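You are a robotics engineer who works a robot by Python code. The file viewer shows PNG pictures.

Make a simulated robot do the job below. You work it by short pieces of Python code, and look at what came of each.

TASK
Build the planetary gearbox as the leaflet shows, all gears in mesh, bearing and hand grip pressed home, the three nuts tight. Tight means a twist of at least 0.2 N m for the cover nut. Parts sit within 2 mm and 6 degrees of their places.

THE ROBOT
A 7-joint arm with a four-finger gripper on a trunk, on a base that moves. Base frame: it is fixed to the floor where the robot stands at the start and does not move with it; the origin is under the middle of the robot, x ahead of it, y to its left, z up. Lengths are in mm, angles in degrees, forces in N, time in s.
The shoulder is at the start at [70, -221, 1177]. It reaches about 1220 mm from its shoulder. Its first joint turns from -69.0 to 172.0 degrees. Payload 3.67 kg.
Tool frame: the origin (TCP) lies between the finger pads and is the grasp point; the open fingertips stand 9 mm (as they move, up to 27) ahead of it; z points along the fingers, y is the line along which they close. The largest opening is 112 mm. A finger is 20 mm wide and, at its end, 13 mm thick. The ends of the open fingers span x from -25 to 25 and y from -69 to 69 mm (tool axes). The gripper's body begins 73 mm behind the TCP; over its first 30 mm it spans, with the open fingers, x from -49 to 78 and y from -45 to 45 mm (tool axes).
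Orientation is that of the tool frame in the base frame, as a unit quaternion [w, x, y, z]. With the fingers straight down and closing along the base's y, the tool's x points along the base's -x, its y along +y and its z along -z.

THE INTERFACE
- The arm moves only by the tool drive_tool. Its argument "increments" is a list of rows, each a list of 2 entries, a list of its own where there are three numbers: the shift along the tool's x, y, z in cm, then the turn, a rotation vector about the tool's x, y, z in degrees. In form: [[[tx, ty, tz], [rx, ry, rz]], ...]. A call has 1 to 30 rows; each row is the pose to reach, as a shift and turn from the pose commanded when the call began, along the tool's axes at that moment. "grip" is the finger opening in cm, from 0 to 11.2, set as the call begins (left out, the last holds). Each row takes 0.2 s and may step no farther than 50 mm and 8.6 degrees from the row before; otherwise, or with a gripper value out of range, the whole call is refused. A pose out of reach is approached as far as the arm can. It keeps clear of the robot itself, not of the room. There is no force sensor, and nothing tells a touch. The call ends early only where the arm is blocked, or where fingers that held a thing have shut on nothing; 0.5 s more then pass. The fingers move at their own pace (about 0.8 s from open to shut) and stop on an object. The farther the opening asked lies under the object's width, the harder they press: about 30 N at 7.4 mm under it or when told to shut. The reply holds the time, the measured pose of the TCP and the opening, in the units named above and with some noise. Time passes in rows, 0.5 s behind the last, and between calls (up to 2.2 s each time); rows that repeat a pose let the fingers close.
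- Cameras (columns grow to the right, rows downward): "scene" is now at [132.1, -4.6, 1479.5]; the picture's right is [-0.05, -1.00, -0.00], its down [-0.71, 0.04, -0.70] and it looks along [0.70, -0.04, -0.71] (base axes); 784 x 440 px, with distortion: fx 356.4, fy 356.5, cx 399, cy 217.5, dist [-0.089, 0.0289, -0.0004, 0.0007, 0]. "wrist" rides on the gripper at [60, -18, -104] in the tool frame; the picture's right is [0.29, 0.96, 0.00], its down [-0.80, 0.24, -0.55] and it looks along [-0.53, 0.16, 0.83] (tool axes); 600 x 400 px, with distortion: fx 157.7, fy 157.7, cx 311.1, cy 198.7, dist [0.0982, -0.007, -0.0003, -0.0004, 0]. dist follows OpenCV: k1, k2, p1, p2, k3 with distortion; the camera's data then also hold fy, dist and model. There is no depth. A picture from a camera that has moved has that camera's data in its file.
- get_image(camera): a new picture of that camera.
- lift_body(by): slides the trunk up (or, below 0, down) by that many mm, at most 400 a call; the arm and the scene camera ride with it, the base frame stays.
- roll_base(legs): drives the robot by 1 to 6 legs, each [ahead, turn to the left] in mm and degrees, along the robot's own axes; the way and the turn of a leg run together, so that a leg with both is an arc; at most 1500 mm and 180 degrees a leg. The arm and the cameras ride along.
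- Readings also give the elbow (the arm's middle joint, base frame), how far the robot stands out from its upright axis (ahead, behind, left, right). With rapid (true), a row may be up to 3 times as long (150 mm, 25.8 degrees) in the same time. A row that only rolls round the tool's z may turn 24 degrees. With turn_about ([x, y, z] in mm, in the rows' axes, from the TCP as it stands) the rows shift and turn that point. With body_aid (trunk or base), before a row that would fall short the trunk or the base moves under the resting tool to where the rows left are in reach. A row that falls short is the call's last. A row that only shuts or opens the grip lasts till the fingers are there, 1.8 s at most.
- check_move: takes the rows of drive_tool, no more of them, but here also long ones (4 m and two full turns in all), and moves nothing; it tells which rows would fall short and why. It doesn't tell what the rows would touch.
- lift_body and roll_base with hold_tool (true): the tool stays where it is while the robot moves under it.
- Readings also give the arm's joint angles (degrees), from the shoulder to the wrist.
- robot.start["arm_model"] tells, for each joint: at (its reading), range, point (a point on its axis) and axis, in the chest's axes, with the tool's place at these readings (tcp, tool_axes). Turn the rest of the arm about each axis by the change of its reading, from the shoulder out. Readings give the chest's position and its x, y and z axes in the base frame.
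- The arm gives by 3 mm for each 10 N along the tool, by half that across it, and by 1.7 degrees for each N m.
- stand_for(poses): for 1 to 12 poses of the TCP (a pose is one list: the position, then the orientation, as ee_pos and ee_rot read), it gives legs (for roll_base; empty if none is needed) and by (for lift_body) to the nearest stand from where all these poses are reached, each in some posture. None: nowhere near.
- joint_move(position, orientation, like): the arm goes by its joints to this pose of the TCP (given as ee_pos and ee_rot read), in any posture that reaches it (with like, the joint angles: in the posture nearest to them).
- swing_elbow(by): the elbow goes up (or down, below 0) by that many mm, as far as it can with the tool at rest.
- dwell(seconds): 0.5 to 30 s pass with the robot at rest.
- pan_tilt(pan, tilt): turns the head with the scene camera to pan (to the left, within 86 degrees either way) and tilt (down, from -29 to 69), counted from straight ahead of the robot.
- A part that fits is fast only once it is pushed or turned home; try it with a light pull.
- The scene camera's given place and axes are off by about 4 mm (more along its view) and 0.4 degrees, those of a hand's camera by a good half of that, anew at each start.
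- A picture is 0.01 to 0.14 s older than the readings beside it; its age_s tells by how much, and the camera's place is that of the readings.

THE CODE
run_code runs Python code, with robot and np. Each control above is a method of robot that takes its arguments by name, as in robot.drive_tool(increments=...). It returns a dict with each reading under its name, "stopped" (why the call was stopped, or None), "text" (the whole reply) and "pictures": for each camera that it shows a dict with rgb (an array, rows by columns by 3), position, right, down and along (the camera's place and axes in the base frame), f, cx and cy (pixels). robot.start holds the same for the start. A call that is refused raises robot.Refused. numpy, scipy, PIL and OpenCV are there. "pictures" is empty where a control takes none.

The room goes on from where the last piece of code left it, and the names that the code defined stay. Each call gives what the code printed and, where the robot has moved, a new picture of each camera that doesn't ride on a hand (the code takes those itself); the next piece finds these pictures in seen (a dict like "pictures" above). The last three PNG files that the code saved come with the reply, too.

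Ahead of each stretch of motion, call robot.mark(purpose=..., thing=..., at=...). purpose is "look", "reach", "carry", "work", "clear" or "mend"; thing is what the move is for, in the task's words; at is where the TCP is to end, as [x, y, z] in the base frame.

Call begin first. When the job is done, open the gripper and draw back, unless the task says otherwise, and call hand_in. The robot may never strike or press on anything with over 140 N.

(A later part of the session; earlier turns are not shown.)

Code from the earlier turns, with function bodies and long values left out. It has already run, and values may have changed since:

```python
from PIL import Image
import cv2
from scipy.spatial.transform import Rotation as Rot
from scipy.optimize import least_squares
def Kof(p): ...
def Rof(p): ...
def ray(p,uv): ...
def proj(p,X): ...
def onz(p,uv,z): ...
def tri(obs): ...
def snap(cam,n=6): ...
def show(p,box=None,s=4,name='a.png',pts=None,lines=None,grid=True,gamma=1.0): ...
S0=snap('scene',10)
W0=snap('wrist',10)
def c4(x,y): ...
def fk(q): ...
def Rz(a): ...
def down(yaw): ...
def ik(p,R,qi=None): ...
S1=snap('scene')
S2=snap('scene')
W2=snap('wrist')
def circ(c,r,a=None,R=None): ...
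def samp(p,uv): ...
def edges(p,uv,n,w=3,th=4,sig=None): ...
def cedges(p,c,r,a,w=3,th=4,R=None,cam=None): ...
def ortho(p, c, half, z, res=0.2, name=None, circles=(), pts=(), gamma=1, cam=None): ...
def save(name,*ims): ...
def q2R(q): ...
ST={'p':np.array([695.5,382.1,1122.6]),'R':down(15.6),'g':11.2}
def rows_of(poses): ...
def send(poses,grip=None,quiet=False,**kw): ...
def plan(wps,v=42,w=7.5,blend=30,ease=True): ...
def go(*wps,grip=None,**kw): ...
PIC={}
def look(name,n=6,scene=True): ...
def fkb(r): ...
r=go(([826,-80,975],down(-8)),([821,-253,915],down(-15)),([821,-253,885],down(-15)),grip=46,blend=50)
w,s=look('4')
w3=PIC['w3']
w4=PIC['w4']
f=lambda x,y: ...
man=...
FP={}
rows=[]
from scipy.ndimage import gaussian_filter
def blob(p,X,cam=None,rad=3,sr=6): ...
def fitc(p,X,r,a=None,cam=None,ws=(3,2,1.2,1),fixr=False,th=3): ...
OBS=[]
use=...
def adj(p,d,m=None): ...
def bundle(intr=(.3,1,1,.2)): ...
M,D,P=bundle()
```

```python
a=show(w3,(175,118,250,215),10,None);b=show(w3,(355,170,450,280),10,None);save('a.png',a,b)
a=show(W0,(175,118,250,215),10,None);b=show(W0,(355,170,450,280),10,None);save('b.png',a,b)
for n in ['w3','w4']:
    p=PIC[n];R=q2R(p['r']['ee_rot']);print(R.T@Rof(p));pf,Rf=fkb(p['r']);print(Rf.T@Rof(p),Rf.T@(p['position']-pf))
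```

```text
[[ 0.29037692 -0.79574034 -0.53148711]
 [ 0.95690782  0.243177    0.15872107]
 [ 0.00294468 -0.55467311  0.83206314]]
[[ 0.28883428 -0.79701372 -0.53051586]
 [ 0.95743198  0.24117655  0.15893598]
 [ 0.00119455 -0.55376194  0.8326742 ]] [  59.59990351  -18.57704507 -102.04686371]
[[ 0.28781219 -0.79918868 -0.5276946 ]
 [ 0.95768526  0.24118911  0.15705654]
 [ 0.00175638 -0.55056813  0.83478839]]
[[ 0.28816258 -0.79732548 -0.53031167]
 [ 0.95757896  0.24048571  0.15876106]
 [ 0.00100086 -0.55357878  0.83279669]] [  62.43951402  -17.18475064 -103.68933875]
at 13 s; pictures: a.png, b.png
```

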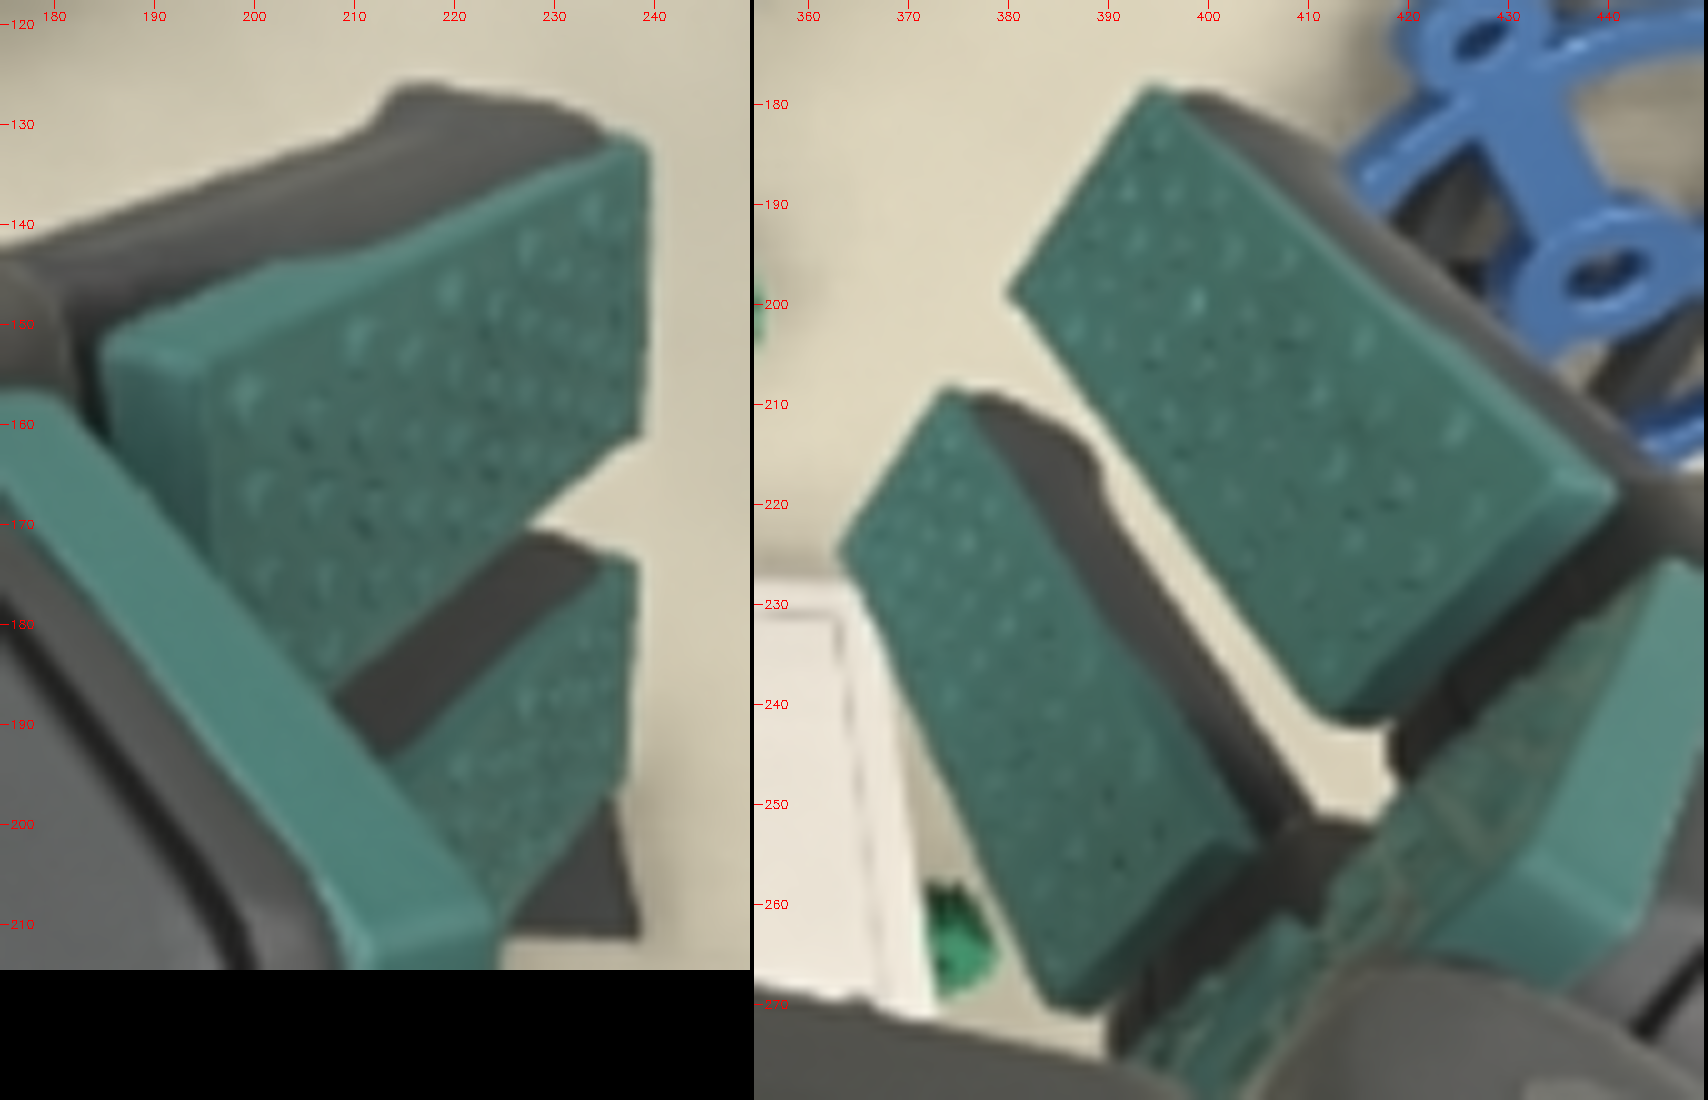

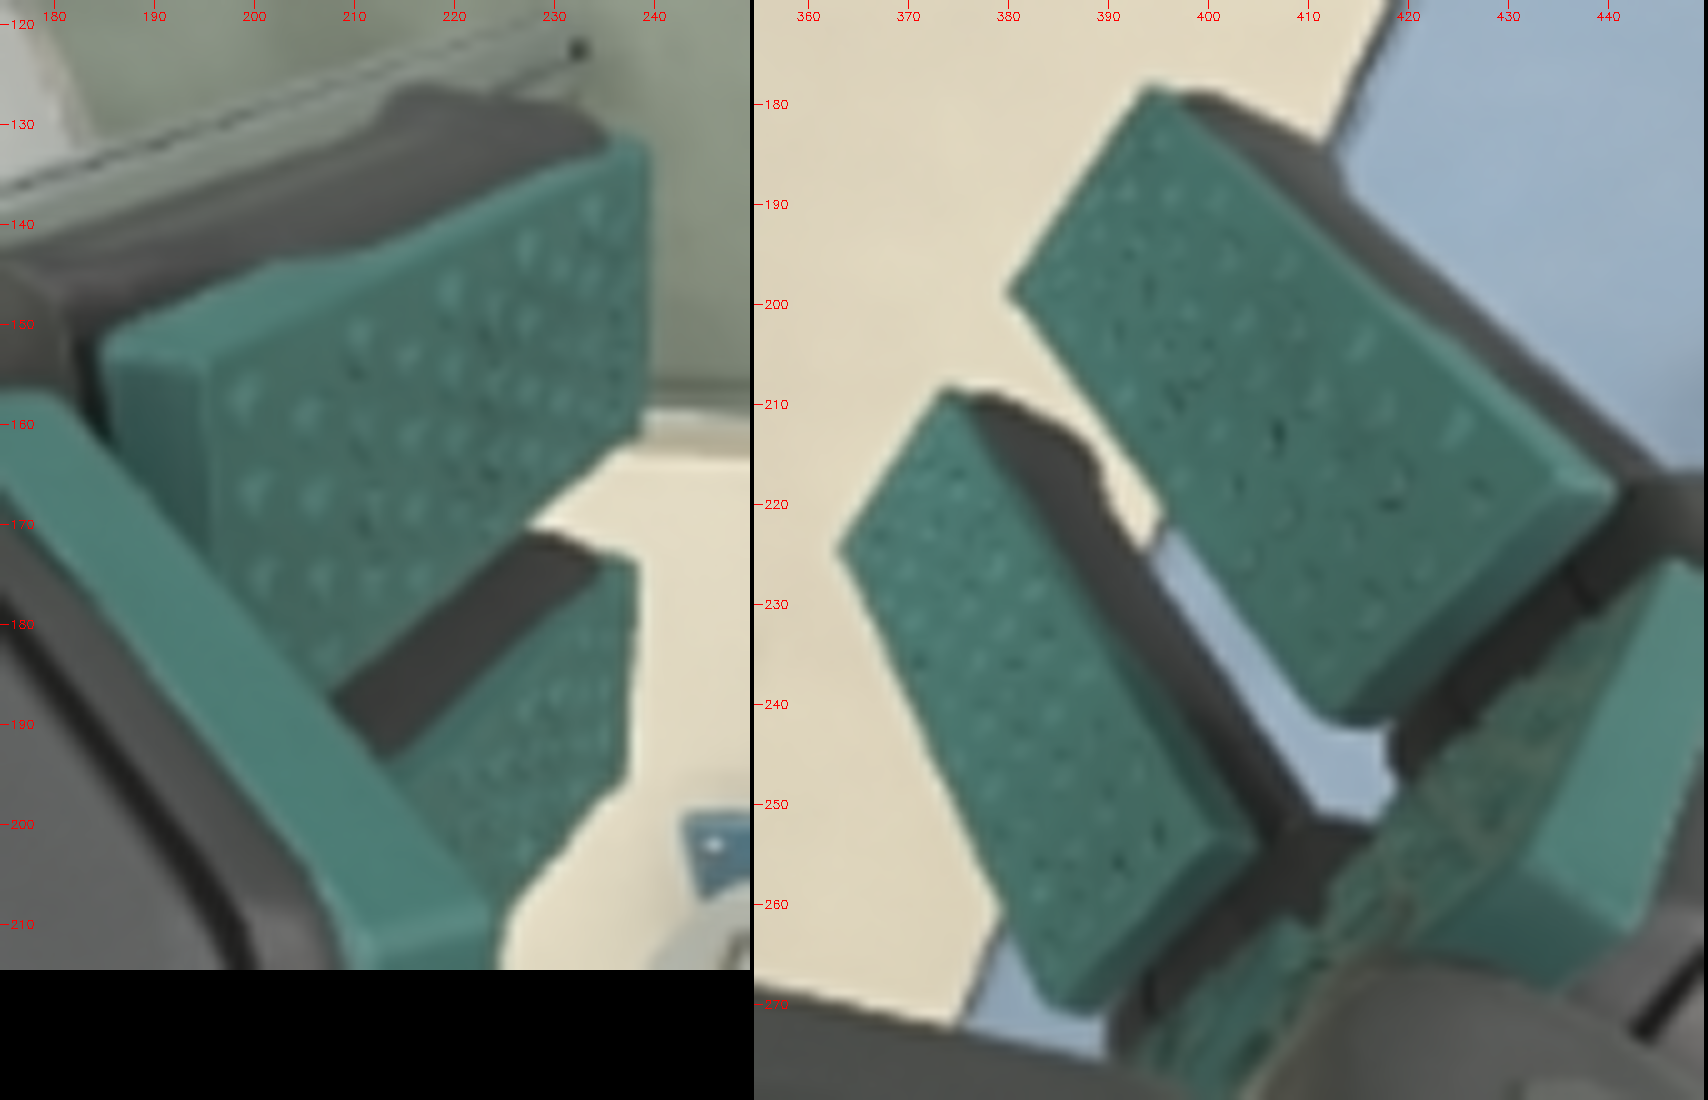

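```python
Rtc=Rof({'right':[.2885,.9575,.0009],'down':[-.7972,.2408,-.5536],'along':[-.5303,.159,.8328]})
def toolcam(t,rv=(0,0,0),m=None):
    R=Rtc@Rot.from_rotvec(np.radians(rv)).as_matrix()
    return dict(position=np.array(t),right=R[:,0],down=R[:,1],along=R[:,2],f=157.7,fy=157.7,cx=311.1+(m[0] if m is not None else 0),cy=198.7+(m[1] if m is not None else 0),dist=W0['dist'])
CO=[(0,2,1,(394.0,178.0)),(0,1,1,(379.6,198.9)),(0,-1,1,(373.6,208.0)),(0,-2,1,(362.8,224.5)),(0,2,-1,(239.6,132.3)),(0,1,-1,(238.7,161.2)),(0,-1,-1,(238.4,173.9)),(0,-2,-1,(237.3,195.5)),
(1,2,1,(348.3,158.9)),(1,1,1,(339.4,179.3)),(1,-1,1,(335.2,188.8)),(1,-2,1,(327.7,205.7)),(1,2,-1,(292.9,142.5))]
for pp in [(0,0),(-.5,-.5)]:
    def ff(x):
        c=toolcam(x[:3],x[3:6],pp);r=[]
        for k,i,sg,uv in CO: r.append((proj(c,[np.sign(i)*x[5+abs(i)],sg*([111.7,45.9][k]/2+x[10]),x[8+k]])-uv)/.25)
        return np.concatenate(r+[(x[:3]-[60.3,-18,-103.7])/2,x[3:6]/.2,[(x[8]-9)/.4,(x[7]-25)/.5]])
    s=least_squares(ff,[60,-18,-104,0,0,0,5,25,9,25,0]);print(np.round(s.x,2),s.cost,np.round(np.sqrt(np.diag(np.linalg.inv(s.jac.T@s.jac))),2));print(np.round(s.fun*.25,2))
```

```text
[  59.14  -19.05 -101.07    0.     -0.02    0.24    5.02   24.72    8.89   25.71    0.34] 9.117311134908899 [0.39 0.43 0.62 0.17 0.17 0.07 0.09 0.13 0.39 0.53 0.2 ]
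[-0.27 -0.01  0.13 -0.02 -0.03  0.21  0.17 -0.02 -0.    0.16  0.11  0.1  -0.06 -0.04  0.05 -0.17  0.21 -0.12 -0.2   0.36 -0.17  0.26  0.05 -0.15 -0.   -0.53 -0.14 -0.13  0.33
  0.   -0.02  0.29 -0.07 -0.14]
[  59.31  -19.42 -100.9     0.03   -0.04    0.22    5.03   24.74    8.89   25.59    0.38] 9.498706098206629 [0.39 0.43 0.62 0.17 0.17 0.07 0.09 0.13 0.39 0.53 0.2 ]
[-0.18 -0.02  0.16 -0.04 -0.03  0.19  0.12 -0.05  0.07  0.22  0.12  0.11 -0.07 -0.05 -0.01 -0.2   0.25 -0.12 -0.22  0.36 -0.21  0.26 -0.03 -0.16 -0.06 -0.53 -0.12 -0.18  0.35
  0.04 -0.06  0.28 -0.07 -0.13]
at 13 s; pictures: none, as the robot has not moved
```

```python
W0['r']={'ee_pos':[506.5,193.4,1123.2],'ee_rot':[0,0,1,0]};W2['r']={'ee_pos':[695.5,382.1,1122.6],'ee_rot':[0,-.136,.991,0]}
def toolpose(p):
    Ra=Rof(p)@Rtc.T;Rb=q2R(p['r']['ee_rot'])
    return np.array(p['r']['ee_pos'],float),Rot.from_matrix([Ra,Rb]).mean([.8,.2]).as_matrix()
def wcam(pt,Rt,H=None):
    H=HE if H is None else H
    R=Rt@Rtc@Rot.from_rotvec(np.radians(H[3:6])).as_matrix()
    return dict(position=pt+Rt@H[:3],right=R[:,0],down=R[:,1],along=R[:,2],f=157.7*(1+H[6]/100),fy=157.7*(1+H[6]/100),cx=311.1+H[7],cy=198.7+H[8],dist=W0['dist']+np.array([H[9]/100,0,0,0,0]))
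def dpose(pt,Rt,d): return pt+d[:3],Rot.from_rotvec(np.radians(d[3:6])).as_matrix()@Rt
OBS=[o for o in OBS if not(o[0]=='s0' and o[1] in('covL','covR'))]
FP.update(P)
GR=[['earR','earB','earF'],['g1','g2','g3'],['nut1','nut2'],['covL','covR','covB']]
def bundle(intr=(.3,.7,.7,.2),verbose=True):
    global HE,MS,DD
    ns=sorted({o[0] for o in OBS});ks=sorted({o[1] for o in OBS});TP={n:toolpose(PIC[n]) for n in ns if n[0]=='w'}
    by={n:([o[1] for o in OBS if o[0]==n],np.array([o[2] for o in OBS if o[0]==n]),np.array([o[3] for o in OBS if o[0]==n])) for n in ns}
    def un(x): return {'s':x[:10],'w':x[10:20],'f':x[20:25]},dict(zip(ns,x[25:25+6*len(ns)].reshape(-1,6))),dict(zip(ks,x[25+6*len(ns):].reshape(-1,3)))
    def cams(M,D): return {n:adj(PIC[n],D[n],M['s']) if n[0]=='s' else wcam(*dpose(*TP[n],D[n]),M['w']) for n in ns}
    def f(x):
        M,D,P=un(x);C=cams(M,D)
        r=[((proj(C[n],np.array([P[k] for k in by[n][0]]))-by[n][1])/by[n][2][:,None]).ravel() for n in ns]
        c=wcam(np.zeros(3),np.eye(3),M['w']);F=M['f']
        r.append(((proj(c,[[np.sign(i)*F[abs(i)-1],sg*([111.7,45.9][k]/2+F[4]),F[2+k]] for k,i,sg,uv in CO])-[o[3] for o in CO])/.25).ravel())
        r.append([(F[2]-9)/.3,(F[1]-25)/.5,F[4]/.4])
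        r+=[M['s']/np.r_[3,3,5,.3,.3,.3,intr],(M['w']-np.r_[60.3,-18,-103.7,np.zeros(7)])/np.r_[2,2,3,.2,.2,.2,intr]]+[D[n]/([.8]*3+[.08]*3 if n[0]=='s' else [.4]*3+[.06]*3) for n in ns]
        for grp in GR: r.append(np.diff([P[k][2] for k in grp])/.2)
        return np.concatenate(r)
    s=least_squares(f,np.r_[np.zeros(10),59,-19,-101,np.zeros(7),5,25,9,25.7,0,np.zeros(6*len(ns)),np.ravel([FP[k] for k in ks])],loss='soft_l1',f_scale=1.5)
    M,D,P=un(s.x);sd=un(np.sqrt(np.diag(np.linalg.inv(s.jac.T@s.jac))))
    print(s.cost,len(OBS))
    for k in M:print(k,np.round(M[k],2),np.round(sd[0][k],2))
    if verbose:
        for k in D:print(k,np.round(D[k],2))
        for k in P:print(k,np.round(P[k],1),np.round(sd[2][k],1))
    oo=[(n,k) for n in ns for k in by[n][0]]
    print([(o,np.round(e,1)) for o,e in zip(oo,s.fun[:2*len(OBS)].reshape(-1,2)) if np.abs(e).max()>2.2])
    HE=M['w'];MS=M['s'];DD=D;FP.update(P)
    for n,c in cams(M,D).items():PIC[n]['cam']=c
bundle()
for r_ in (6,7.7,12.6): print(fitc(w4,FP['bear'],r_,ws=(1.2,1,.8)))
print(fitc(w3,FP['hole'],16),fitc(w3,FP['hole'],68),fitc(S2,FP['hole'],68,a=np.arange(-70,90,3)),fitc(W2,FP['hole'],68,a=np.arange(-170,-10,3)))
save('a.png',ortho(w4,FP['bear'],25,FP['bear'][2],.1,cam=w4['cam'],circles=[(FP['bear'],14)]),ortho(w3,FP['hole'],25,FP['hole'][2],.1,cam=w3['cam'],circles=[(FP['hole'],14)]),ortho(W2,FP['hole'],25,FP['hole'][2],.1,cam=W2['cam'],circles=[(FP['hole'],14)]))
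```

```text
39.44334383560313 80
s [ 1.25 -2.55  0.04 -0.24  0.36  0.1  -0.03 -0.44 -0.1  -0.15] [1.4  1.3  1.83 0.14 0.13 0.08 0.24 0.69 0.66 0.22]
w [  59.37  -19.02 -100.81   -0.1    -0.04    0.17    0.11    0.03   -0.03   -0.04] [0.38 0.29 0.61 0.13 0.08 0.05 0.26 0.35 0.43 0.16]
f [ 5.02 24.73  8.99 25.73  0.28] [0.11 0.14 0.3  0.5  0.2 ]
s0 [-0.38 -0.    0.08  0.04  0.01 -0.  ]
s1 [-0.04 -0.13 -0.16  0.02 -0.02 -0.01]
s2 [ 0.1   0.03  0.2  -0.03  0.01  0.01]
s3 [ 0.05  0.06  0.11 -0.04  0.   -0.01]
s4 [ 0.39 -0.   -0.09  0.    0.02 -0.01]
w0 [-0.14  0.05 -0.2  -0.    0.04  0.01]
w2 [ 0.34 -0.05 -0.03  0.01 -0.03  0.02]
w3 [-0.27  0.03  0.49 -0.01  0.   -0.02]
w4 [ 0.05 -0.02 -0.2  -0.01 -0.02  0.03]
bear [ 825.1 -264.7  827.2] [0.9 0.5 1.4]
carr [980.9 -22.  858.9] [0.8 0.7 0.9]
covB [903.  364.4 831.8] [1.1 1.1 1.2]
covC [844.6 364.5 832. ] [1.3 1.  1.6]
covL [815.8 415.6 831.8] [0.9 1.1 1.2]
covR [815.5 314.3 831.8] [0.8 0.8 1.2]
earB [865.3 -78.4 845.8] [0.5 0.5 0.8]
earF [769.6 -45.7 845.8] [0.6 0.5 0.8]
earR [ 789.1 -144.5  845.9] [0.5 0.5 0.8]
g1 [674.8 312.5 831.3] [0.7 0.7 1.1]
g2 [909.2 223.5 831.3] [1.  0.7 1.1]
g3 [1058.2  367.4  831.3] [1.5 1.1 1.1]
hole [805.5 127.3 866.7] [0.6 0.5 0.9]
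nut1 [ 885.1 -199.2  838.6] [1.3 0.9 1.5]
nut2 [1100.6 -184.3  838.6] [1.9 1.2 1.5]
[(('s0', 'g2'), array([-0.6, -2.2])), (('s2', 'covC'), array([-3. ,  1.2]))]
(array([ 825.04630444, -264.06560555,  827.16465376]), np.float64(6.202128823484454), np.float64(0.09283970892158605), 90)
(array([ 825.7451752 , -265.04726771,  827.16465376]), np.float64(7.226191306400053), np.float64(0.2283336722975312), 90)
(array([ 825.58969527, -264.34854108,  827.16465376]), np.float64(12.567772626614294), np.float64(0.20871115893761238), 90)
(array([805.56175511, 127.37299445, 866.6729193 ]), np.float64(16.45566263797098), np.float64(0.10881024058496588), 90) (array([806.67005684, 127.86546755, 866.6729193 ]), np.float64(69.19036509989469), np.float64(0.2888158123534858), 88) (array([806.12865301, 127.37054173, 866.6729193 ]), np.float64(69.0117661297097), np.float64(0.09863994685447983), 54) (array([806.29364604, 126.57023671, 866.6729193 ]), np.float64(68.85241248780025), np.float64(0.08386045824474292), 53)
at 13 s; pictures: a.png
```

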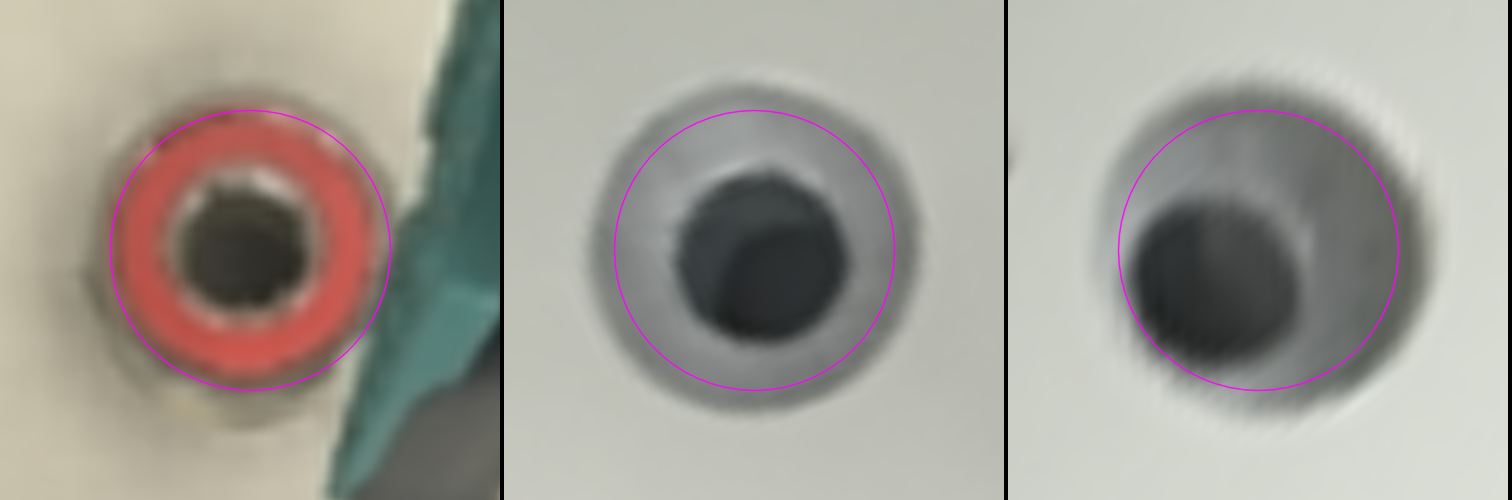

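```python
A=lambda a,b,s=3:np.arange(a,b,float(s))
def fitm(views,X,r,ws=(3,2,1.2,1),fix='',th=3):
    v=np.r_[X,r].astype(float);fr=[i for i,c in enumerate('xyzr') if c not in fix]
    for w_ in ws:
        E=[(p,)+cedges(p,v[:3],v[3],A(0,360) if a is None else a,w_,th,cam=p['cam']) for p,a in views]
        def f(x):
            u=v.copy();u[fr]=x
            return np.concatenate([((proj(p['cam'],circ(u[:3],u[3],aa))-e)*n).sum(1) for p,aa,e,n in E])
        s=least_squares(f,v[fr],loss='cauchy',f_scale=w_*.2);v[fr]=s.x
    return np.round(v,2),round(float(np.median(np.abs(s.fun))),2)
def T3(*obs): 
    X,e=tri([(PIC[n]['cam'],uv) for n,uv in obs]);return np.round(X,1),e
print('pocket floor',fitm([(w3,None),(W2,A(-150,60)),(S2,A(-110,110)),(S1,A(-110,110))],[805.5,127.3,858],9))
print('pocket rim',fitm([(w3,None),(W2,None),(S2,None),(S1,None)],FP['hole'],16.4))
print('disc',fitm([(w3,None),(W2,A(-170,-10)),(S2,A(-70,90)),(S1,A(-70,90))],FP['hole'],69))
rc=(FP['earB']+FP['earF']+FP['earR'])/3;print(rc,[np.linalg.norm(FP[k]-rc) for k in GR[0]])
print('corner',T3(('w4',(222.3,75.5)),('s2',(654,284))))
print('ringtop',fitm([(w4,A(-10,10)),(w4,A(50,110)),(w3,A(-100,-10)),(S2,A(-90,10)),(S2,A(25,70))],rc,50))
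print('ringbot',fitm([(w4,A(-100,-50)),(w4,A(180,215)),(w3,A(50,115)),(S2,A(150,225))],rc-[0,0,26],50,fix='xy'))
rb=FP['bear']+[.4,.35,0]
show(w4,(275,135,335,195),14,'a.png',lines=[proj(w4['cam'],circ(rb,15)),proj(w4['cam'],circ(rb-[0,0,9],15))])
show(w4,(400,70,600,230),7,'b.png',lines=[proj(w4['cam'],circ(rc-[0,0,h],50)) for h in(0,26)])
```

```text
pocket floor (array([805.82, 127.39, 858.23,   8.8 ]), 0.1)
pocket rim (array([805.49, 127.39, 866.69,  16.39]), 0.19)
disc (array([806.17, 127.12, 866.88,  69.09]), 0.22)
[808.0036495  -89.52547141 845.80570393] [np.float64(58.13480119792219), np.float64(58.3903857186861), np.float64(58.26923175963891)]
corner (array([ 754.4, -328.4,  816.6]), [array([-0.26, -0.16]), array([-0.13, -0.02])])
ringtop (array([808.48, -89.46, 846.46,  49.9 ]), 0.18)
ringbot (array([808.  , -89.53, 817.34,  49.35]), 0.2)
at 13 s; pictures: a.png, b.png
```

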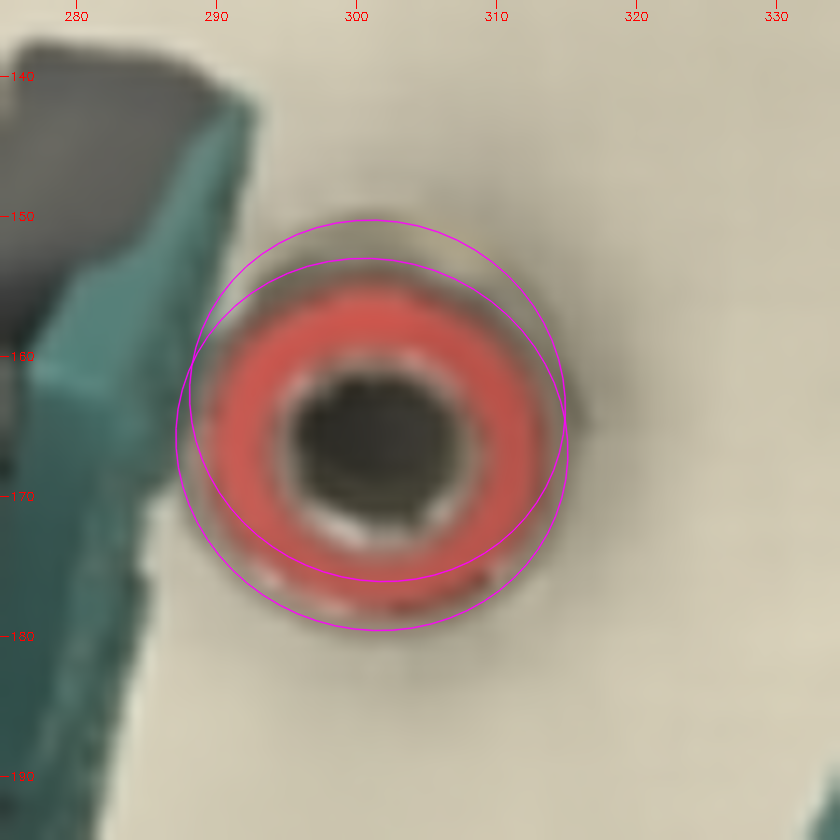

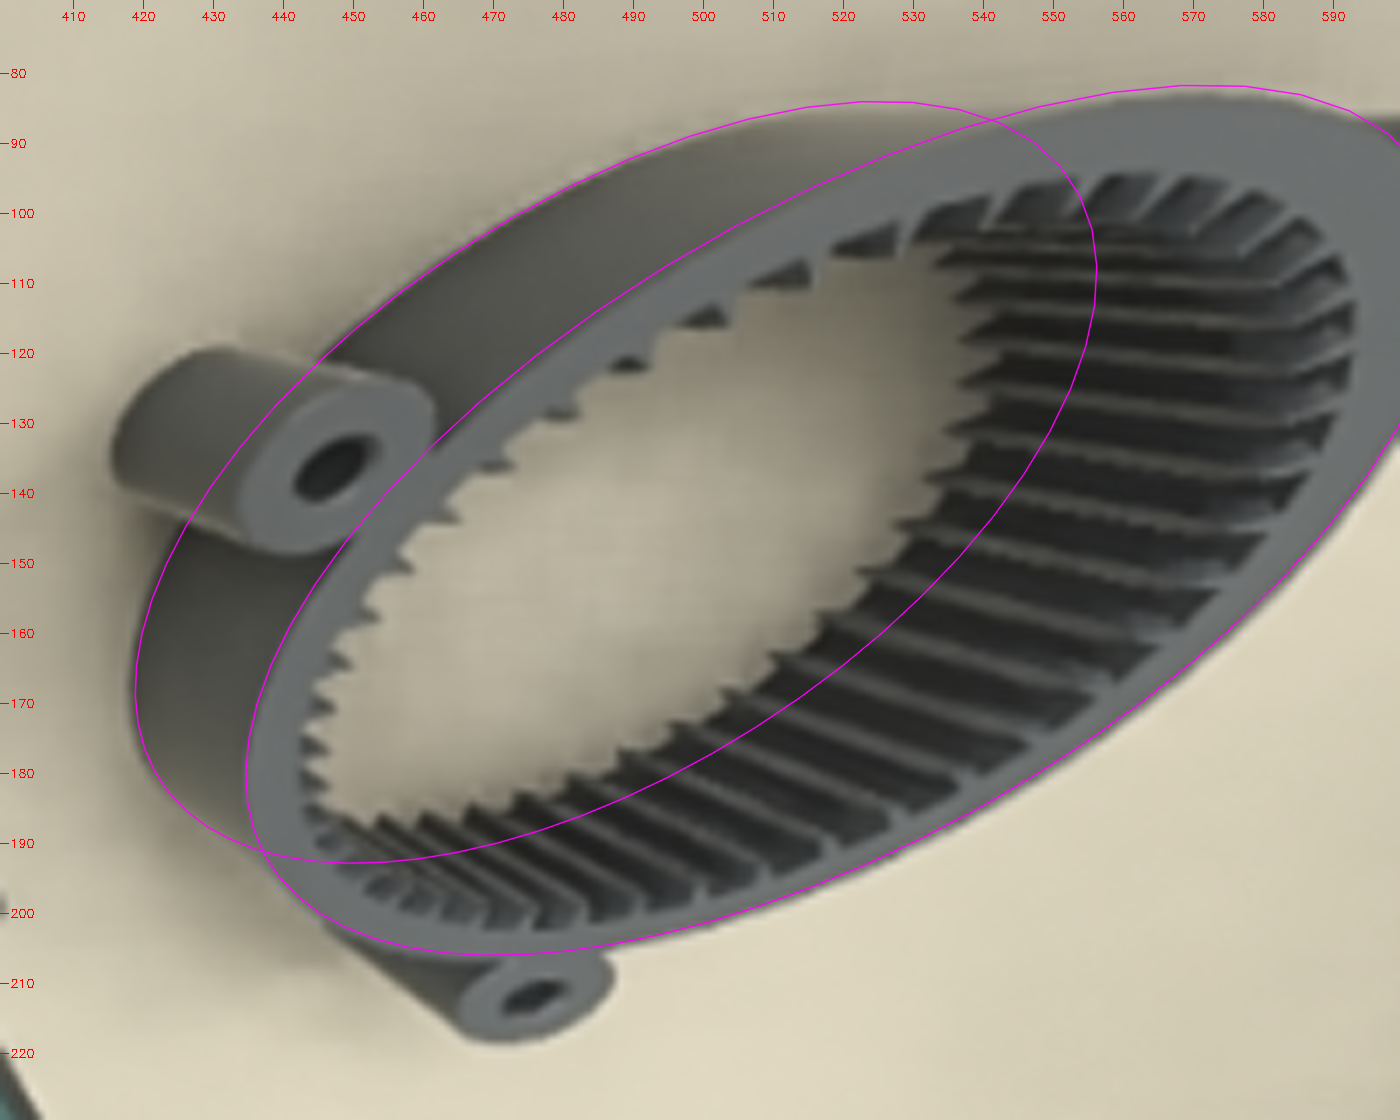

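```python
def tipz(g): return 27-68+np.sqrt(68**2-(g/2-9.7)**2)
def look(name,n=6,scene=True):
    w=snap('wrist',n);w['cmd']=(ST['p'].copy(),ST['R'].copy());w['r']={k:v for k,v in ST['r'].items() if k!='pictures'};PIC['w'+name]=w
    w['tp']=toolpose(w);w['cam']=wcam(*w['tp']);w['tc']=wcam(np.zeros(3),np.eye(3))
    print('ee',w['tp'][0],'fk',np.round(fkb(w['r'])[0],1),'fromcam',np.round(w['position']-w['tp'][1]@[60.3,-18,-103.7],1),'roterr',np.round(np.degrees(Rot.from_matrix(w['tp'][1]@ST['R'].T).as_rotvec()),2))
    if scene: s=snap('scene',n);s['cmd']=w['cmd'];s['r']=w['r'];PIC['s'+name]=s;s['cam']=adj(s,np.zeros(6),MS);return w,s
    return w
robot.mark(purpose='reach',thing='bearing',at=[825.5,-264.3,849.5])
r=go(([825.5,-264.6,866],None),([825.5,-264.6,851],None),v=20)
w,s=look('5')
print(fitc(w,rb,12.6,ws=(2,1,.8)))
save('a.png',show(w,(265,125,375,225),8,None,lines=[proj(w['cam'],circ(rb,15))]),show(s,(570,205,650,285),10,None))
```

```text
t 14.0 cmd [ 825.5 -264.6  851. ] err [ 2.3 -0.5  0.2] [ 0.1  -0.13  0.18] gap 45.9 q [ 155   95   41  133  -83 -105   71] chest z 978.0
ee [ 827.8 -265.1  851.2] fk [ 826.1 -264.5  851.8] fromcam [ 825.9 -263.8  851.9] roterr [ 0.1  -0.16  0.2 ]
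(array([ 826.60537751, -263.8596739 ,  827.16465376]), np.float64(12.946632925683035), np.float64(0.16849840887476047), 90)
at 14 s; pictures: scene, a.png
```

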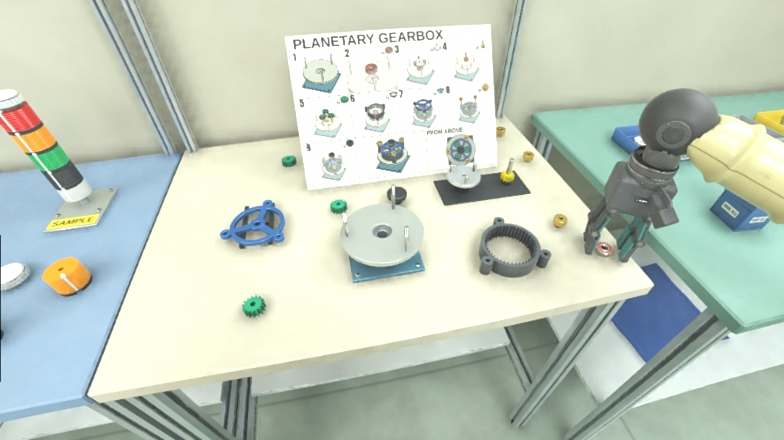

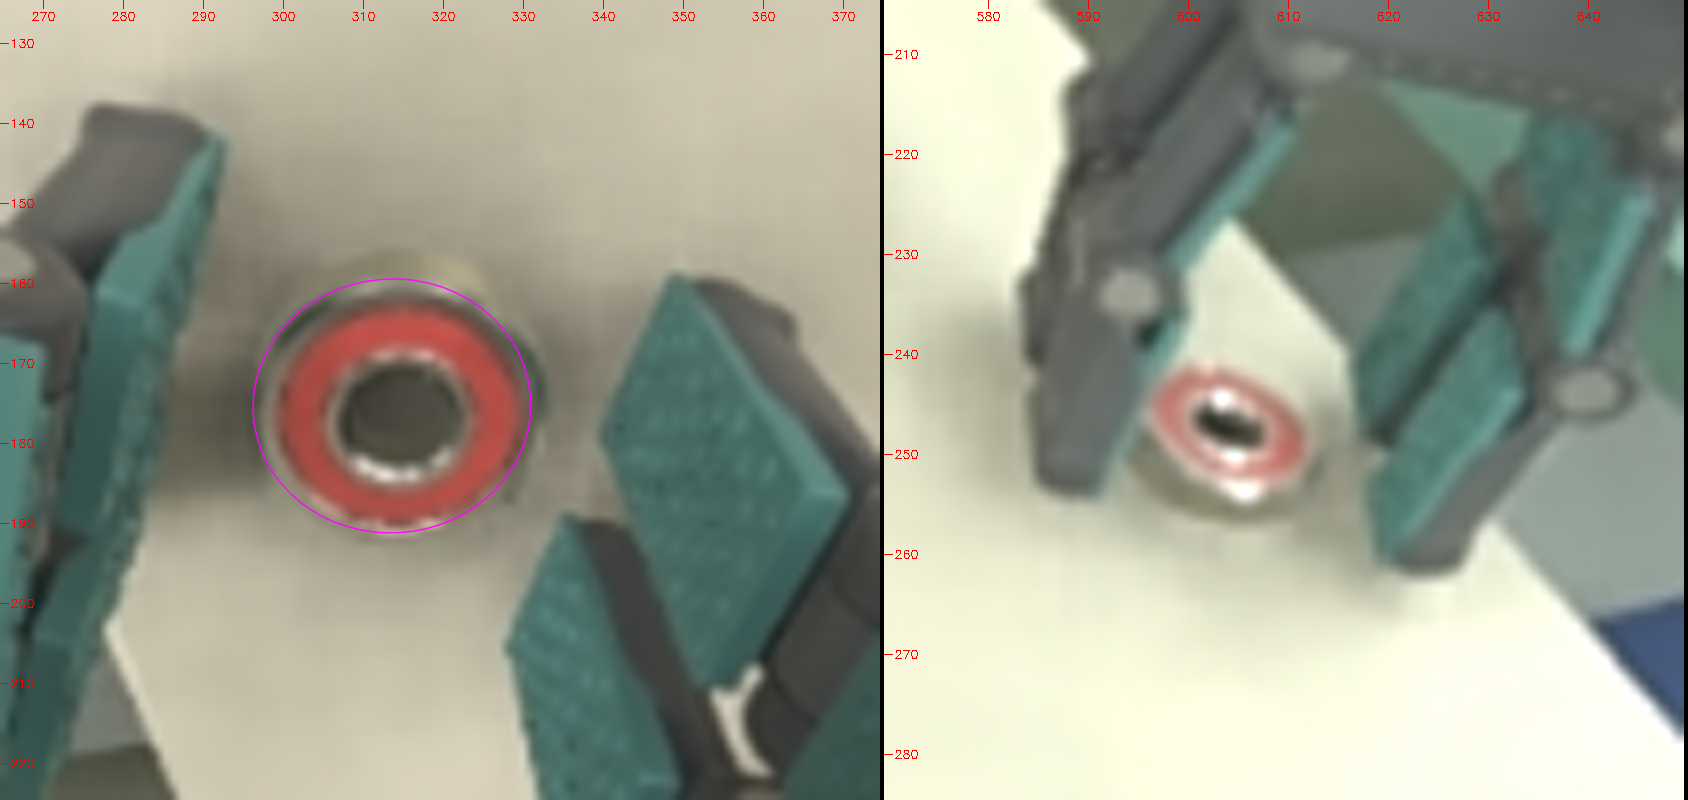

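```python
def chan(p,wt,off=128):
    q={k:v for k,v in p.items() if k!='spl'};g=p['rgb']@np.array(wt,np.float32)+off;q['rgb']=np.repeat(g[...,None],3,2);return q
for p in (w4,PIC['w5']): print(fitc(chan(p,[1,-1,0]),rb,12.6,ws=(2,1,.8)),fitc(chan(p,[1,-1,0]),rb,7.9,ws=(2,1,.8)))
tgt=ST['p']+[-1.0,1.0,-1.8]
send([(tgt,ST['R'])]*3,grip=18)
w,s=look('6')
print(fitc(chan(w,[1,-1,0]),rb,12.6,ws=(2,1,.8)))
save('a.png',show(w,(265,125,375,225),8,None,lines=[proj(w['cam'],circ(rb,15))]),show(s,(570,205,650,285),10,None))
```

```text
(array([ 825.71536884, -264.13218031,  827.16465376]), np.float64(12.852440368924448), np.float64(0.049976711544206485), 90) (array([ 825.73326754, -264.05830701,  827.16465376]), np.float64(8.295333104655045), np.float64(0.007428808707678927), 90)
(array([ 826.4054769 , -263.45138138,  827.16465376]), np.float64(12.815521882636137), np.float64(0.09397536879425983), 90) (array([ 826.45586572, -263.45268187,  827.16465376]), np.float64(8.35980096457619), np.float64(0.09771525817959592), 90)
t 14.7 cmd [ 824.5 -263.6  849.2] err [ 1.8 -1.4  2.4] [ 0.2  -0.26  0.18] gap 30.7 q [ 151   95   45  133  -82 -104   71] chest z 976.6
ee [ 826.3 -265.   851.6] fk [ 825.8 -264.1  850.3] fromcam [ 825.7 -263.2  850.1] roterr [ 0.2  -0.13  0.13]
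(array([ 825.88056277, -264.61050886,  827.16465376]), np.float64(12.963481727857907), np.float64(0.08118106767307058), 90)
at 15 s; pictures: scene, a.png
```

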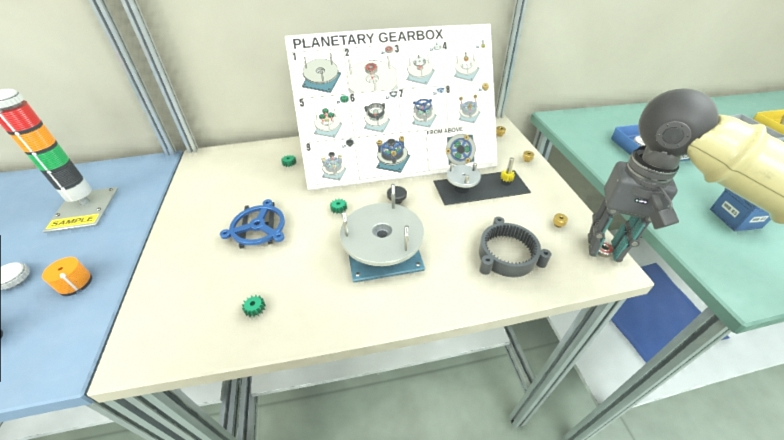

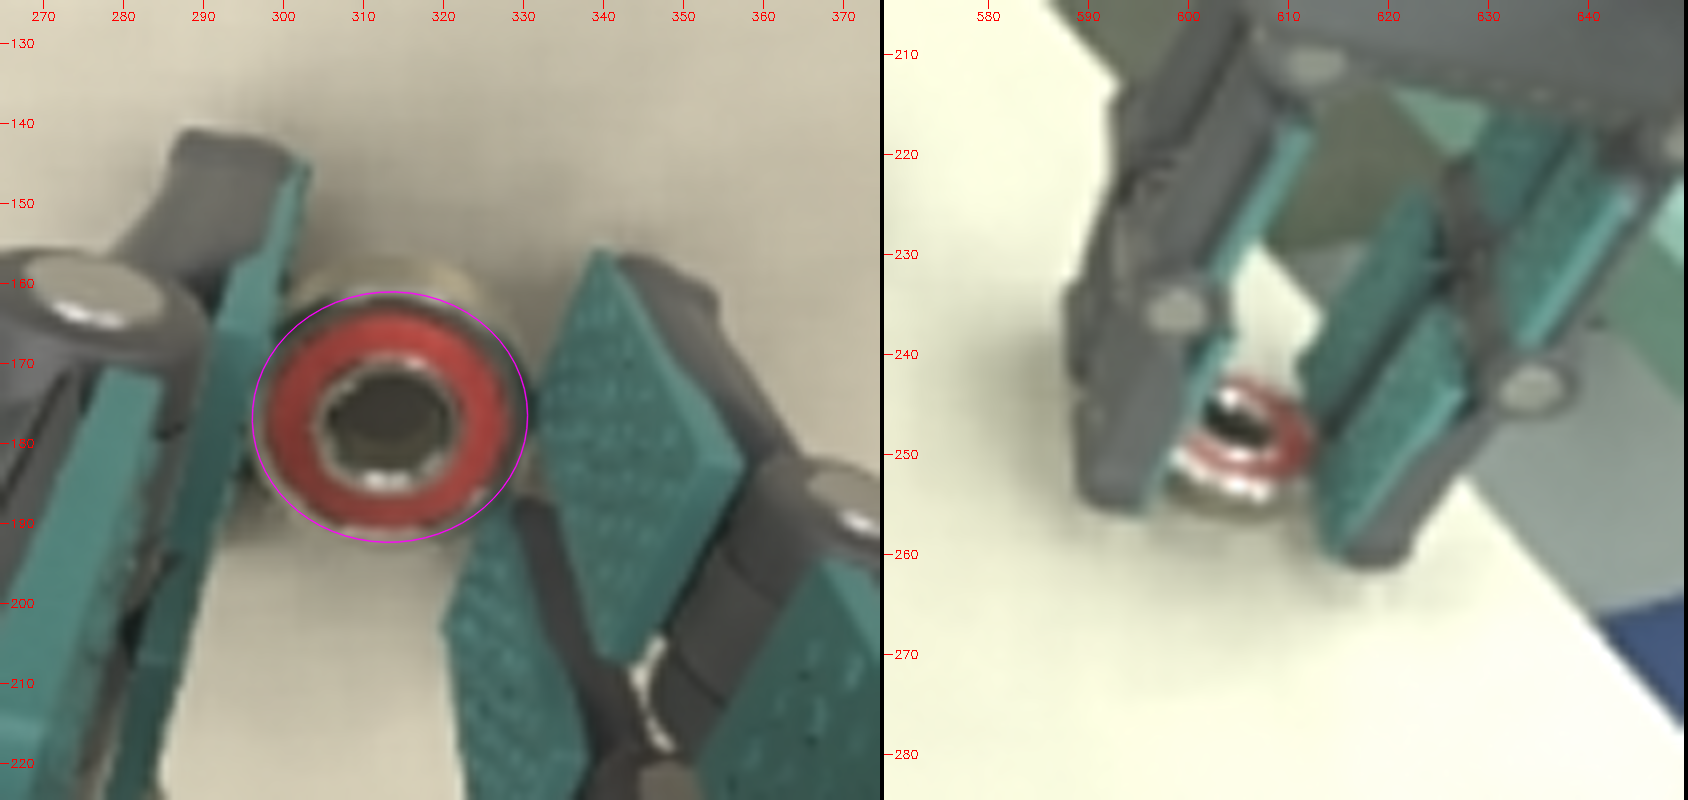

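```python
w,s=look('6')
TC=w['tc']
def onx(c,uv,x,ax=0):
    d=ray(c,uv);return c['position']+d*(x-c['position'][ax])/d[ax]
print(onx(TC,(339,155.8),24.73),onx(TC,(303.8,145.5),24.73))
for z in (22,23,24,25): print(fitc(chan(w,[1,-1,0]),[0,0,z],12.8,cam=TC,ws=(2,1,.8)))
save('a.png',show(w,(265,125,375,225),10,None,lines=[proj(TC,circ([0,0,23.5],15))]))
print(ST['r']['text'])
```

```text
ee [ 826.3 -265.   851.6] fk [ 825.8 -264.1  850.3] fromcam [ 825.7 -263.2  850.1] roterr [ 0.2  -0.13  0.13]
[24.73       14.94798797 26.1754585 ] [ 24.73       -14.60143055  25.18544074]
(array([ 1.68944659, -0.19740621, 22.        ]), np.float64(12.698215934473884), np.float64(0.050284782559980985), 90)
(array([ 1.22156093, -0.04135361, 23.        ]), np.float64(12.802498111212333), np.float64(0.05027737541278808), 90)
(array([ 0.75279839,  0.11253649, 24.        ]), np.float64(12.905758258778935), np.float64(0.05027738923275546), 90)
(array([ 0.27897052,  0.2677289 , 25.        ]), np.float64(13.009539808096347), np.float64(0.021621828017556563), 90)
t: 14.7
ee_pos: [826.3, -265.0, 851.6]
ee_rot: [0.002, 0.129, 0.992, 0.002]
finger_gap: 30.7
joint angles: [151.2, 94.8, 44.6, 133.0, -82.3, -104.2, 71.4]
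elbow: [541.1, -633.3, 949.8]
joints allow a turn about the tool's z of: [100.0, -240.0]
trunk travel left (down, up): [-426.0, 414.0]
robot x, y, heading: [261.2, 61.0, 15.5]
stands out: [519.0, 280.0, 300.0, 828.0]
chest position: [260.2, 60.2, 976.6]
chest axes: [[0.9635, 0.2679, -0.0001], [-0.2679, 0.9635, 0.0007], [0.0002, -0.0007, 1.0]]
head pan, tilt: [-12.0, 43.0]
at 15 s; pictures: a.png
```

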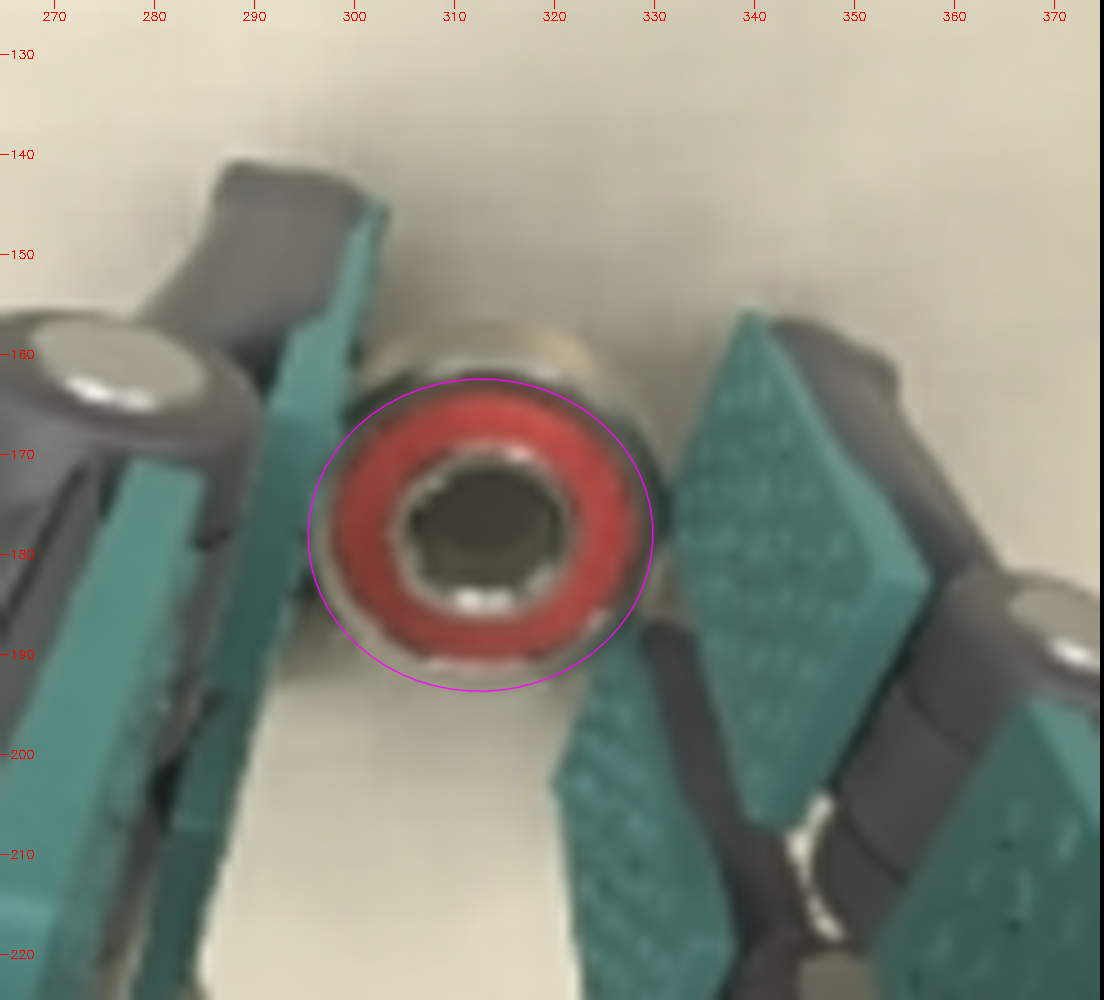

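```python
C0=np.array([805.8,127.3,866.7])
robot.mark(purpose='carry',thing='bearing',at=[806.8,127.0,896])
p0=ST['p'].copy()
r=go((p0+[0,0,60],None),([812,0,975],None),([806.8,127,975],None),([806.8,127,908],None),blend=30)
w,s=look('7')
for z in (23.3,): print(fitc(chan(w,[1,-1,0]),[0,0,z],12.8,cam=TC,ws=(2,1,.8)))
save('a.png',show(w,(200,60,420,260),5,None,lines=[proj(w['cam'],circ(C0,69.1)),proj(w['cam'],circ(C0,16.4))]),show(s,(330,160,440,285),7,None))
```

```text
t 18.3 cmd [806.8 127.  908. ] err [-2.1 -2.3 -1.2] [ 0.2  -0.26  0.18] gap 30.3 q [136  38  58 127 -61 -70 104] chest z 978.7
ee [804.7 124.7 906.8] fk [804.7 124.3 908.7] fromcam [804.8 125.2 906.4] roterr [ 0.13 -0.27  0.17]
(array([ 1.01969498, -0.02066335, 23.3       ]), np.float64(12.842406854454614), np.float64(0.09764562081571326), 90)
at 18 s; pictures: scene, a.png
```

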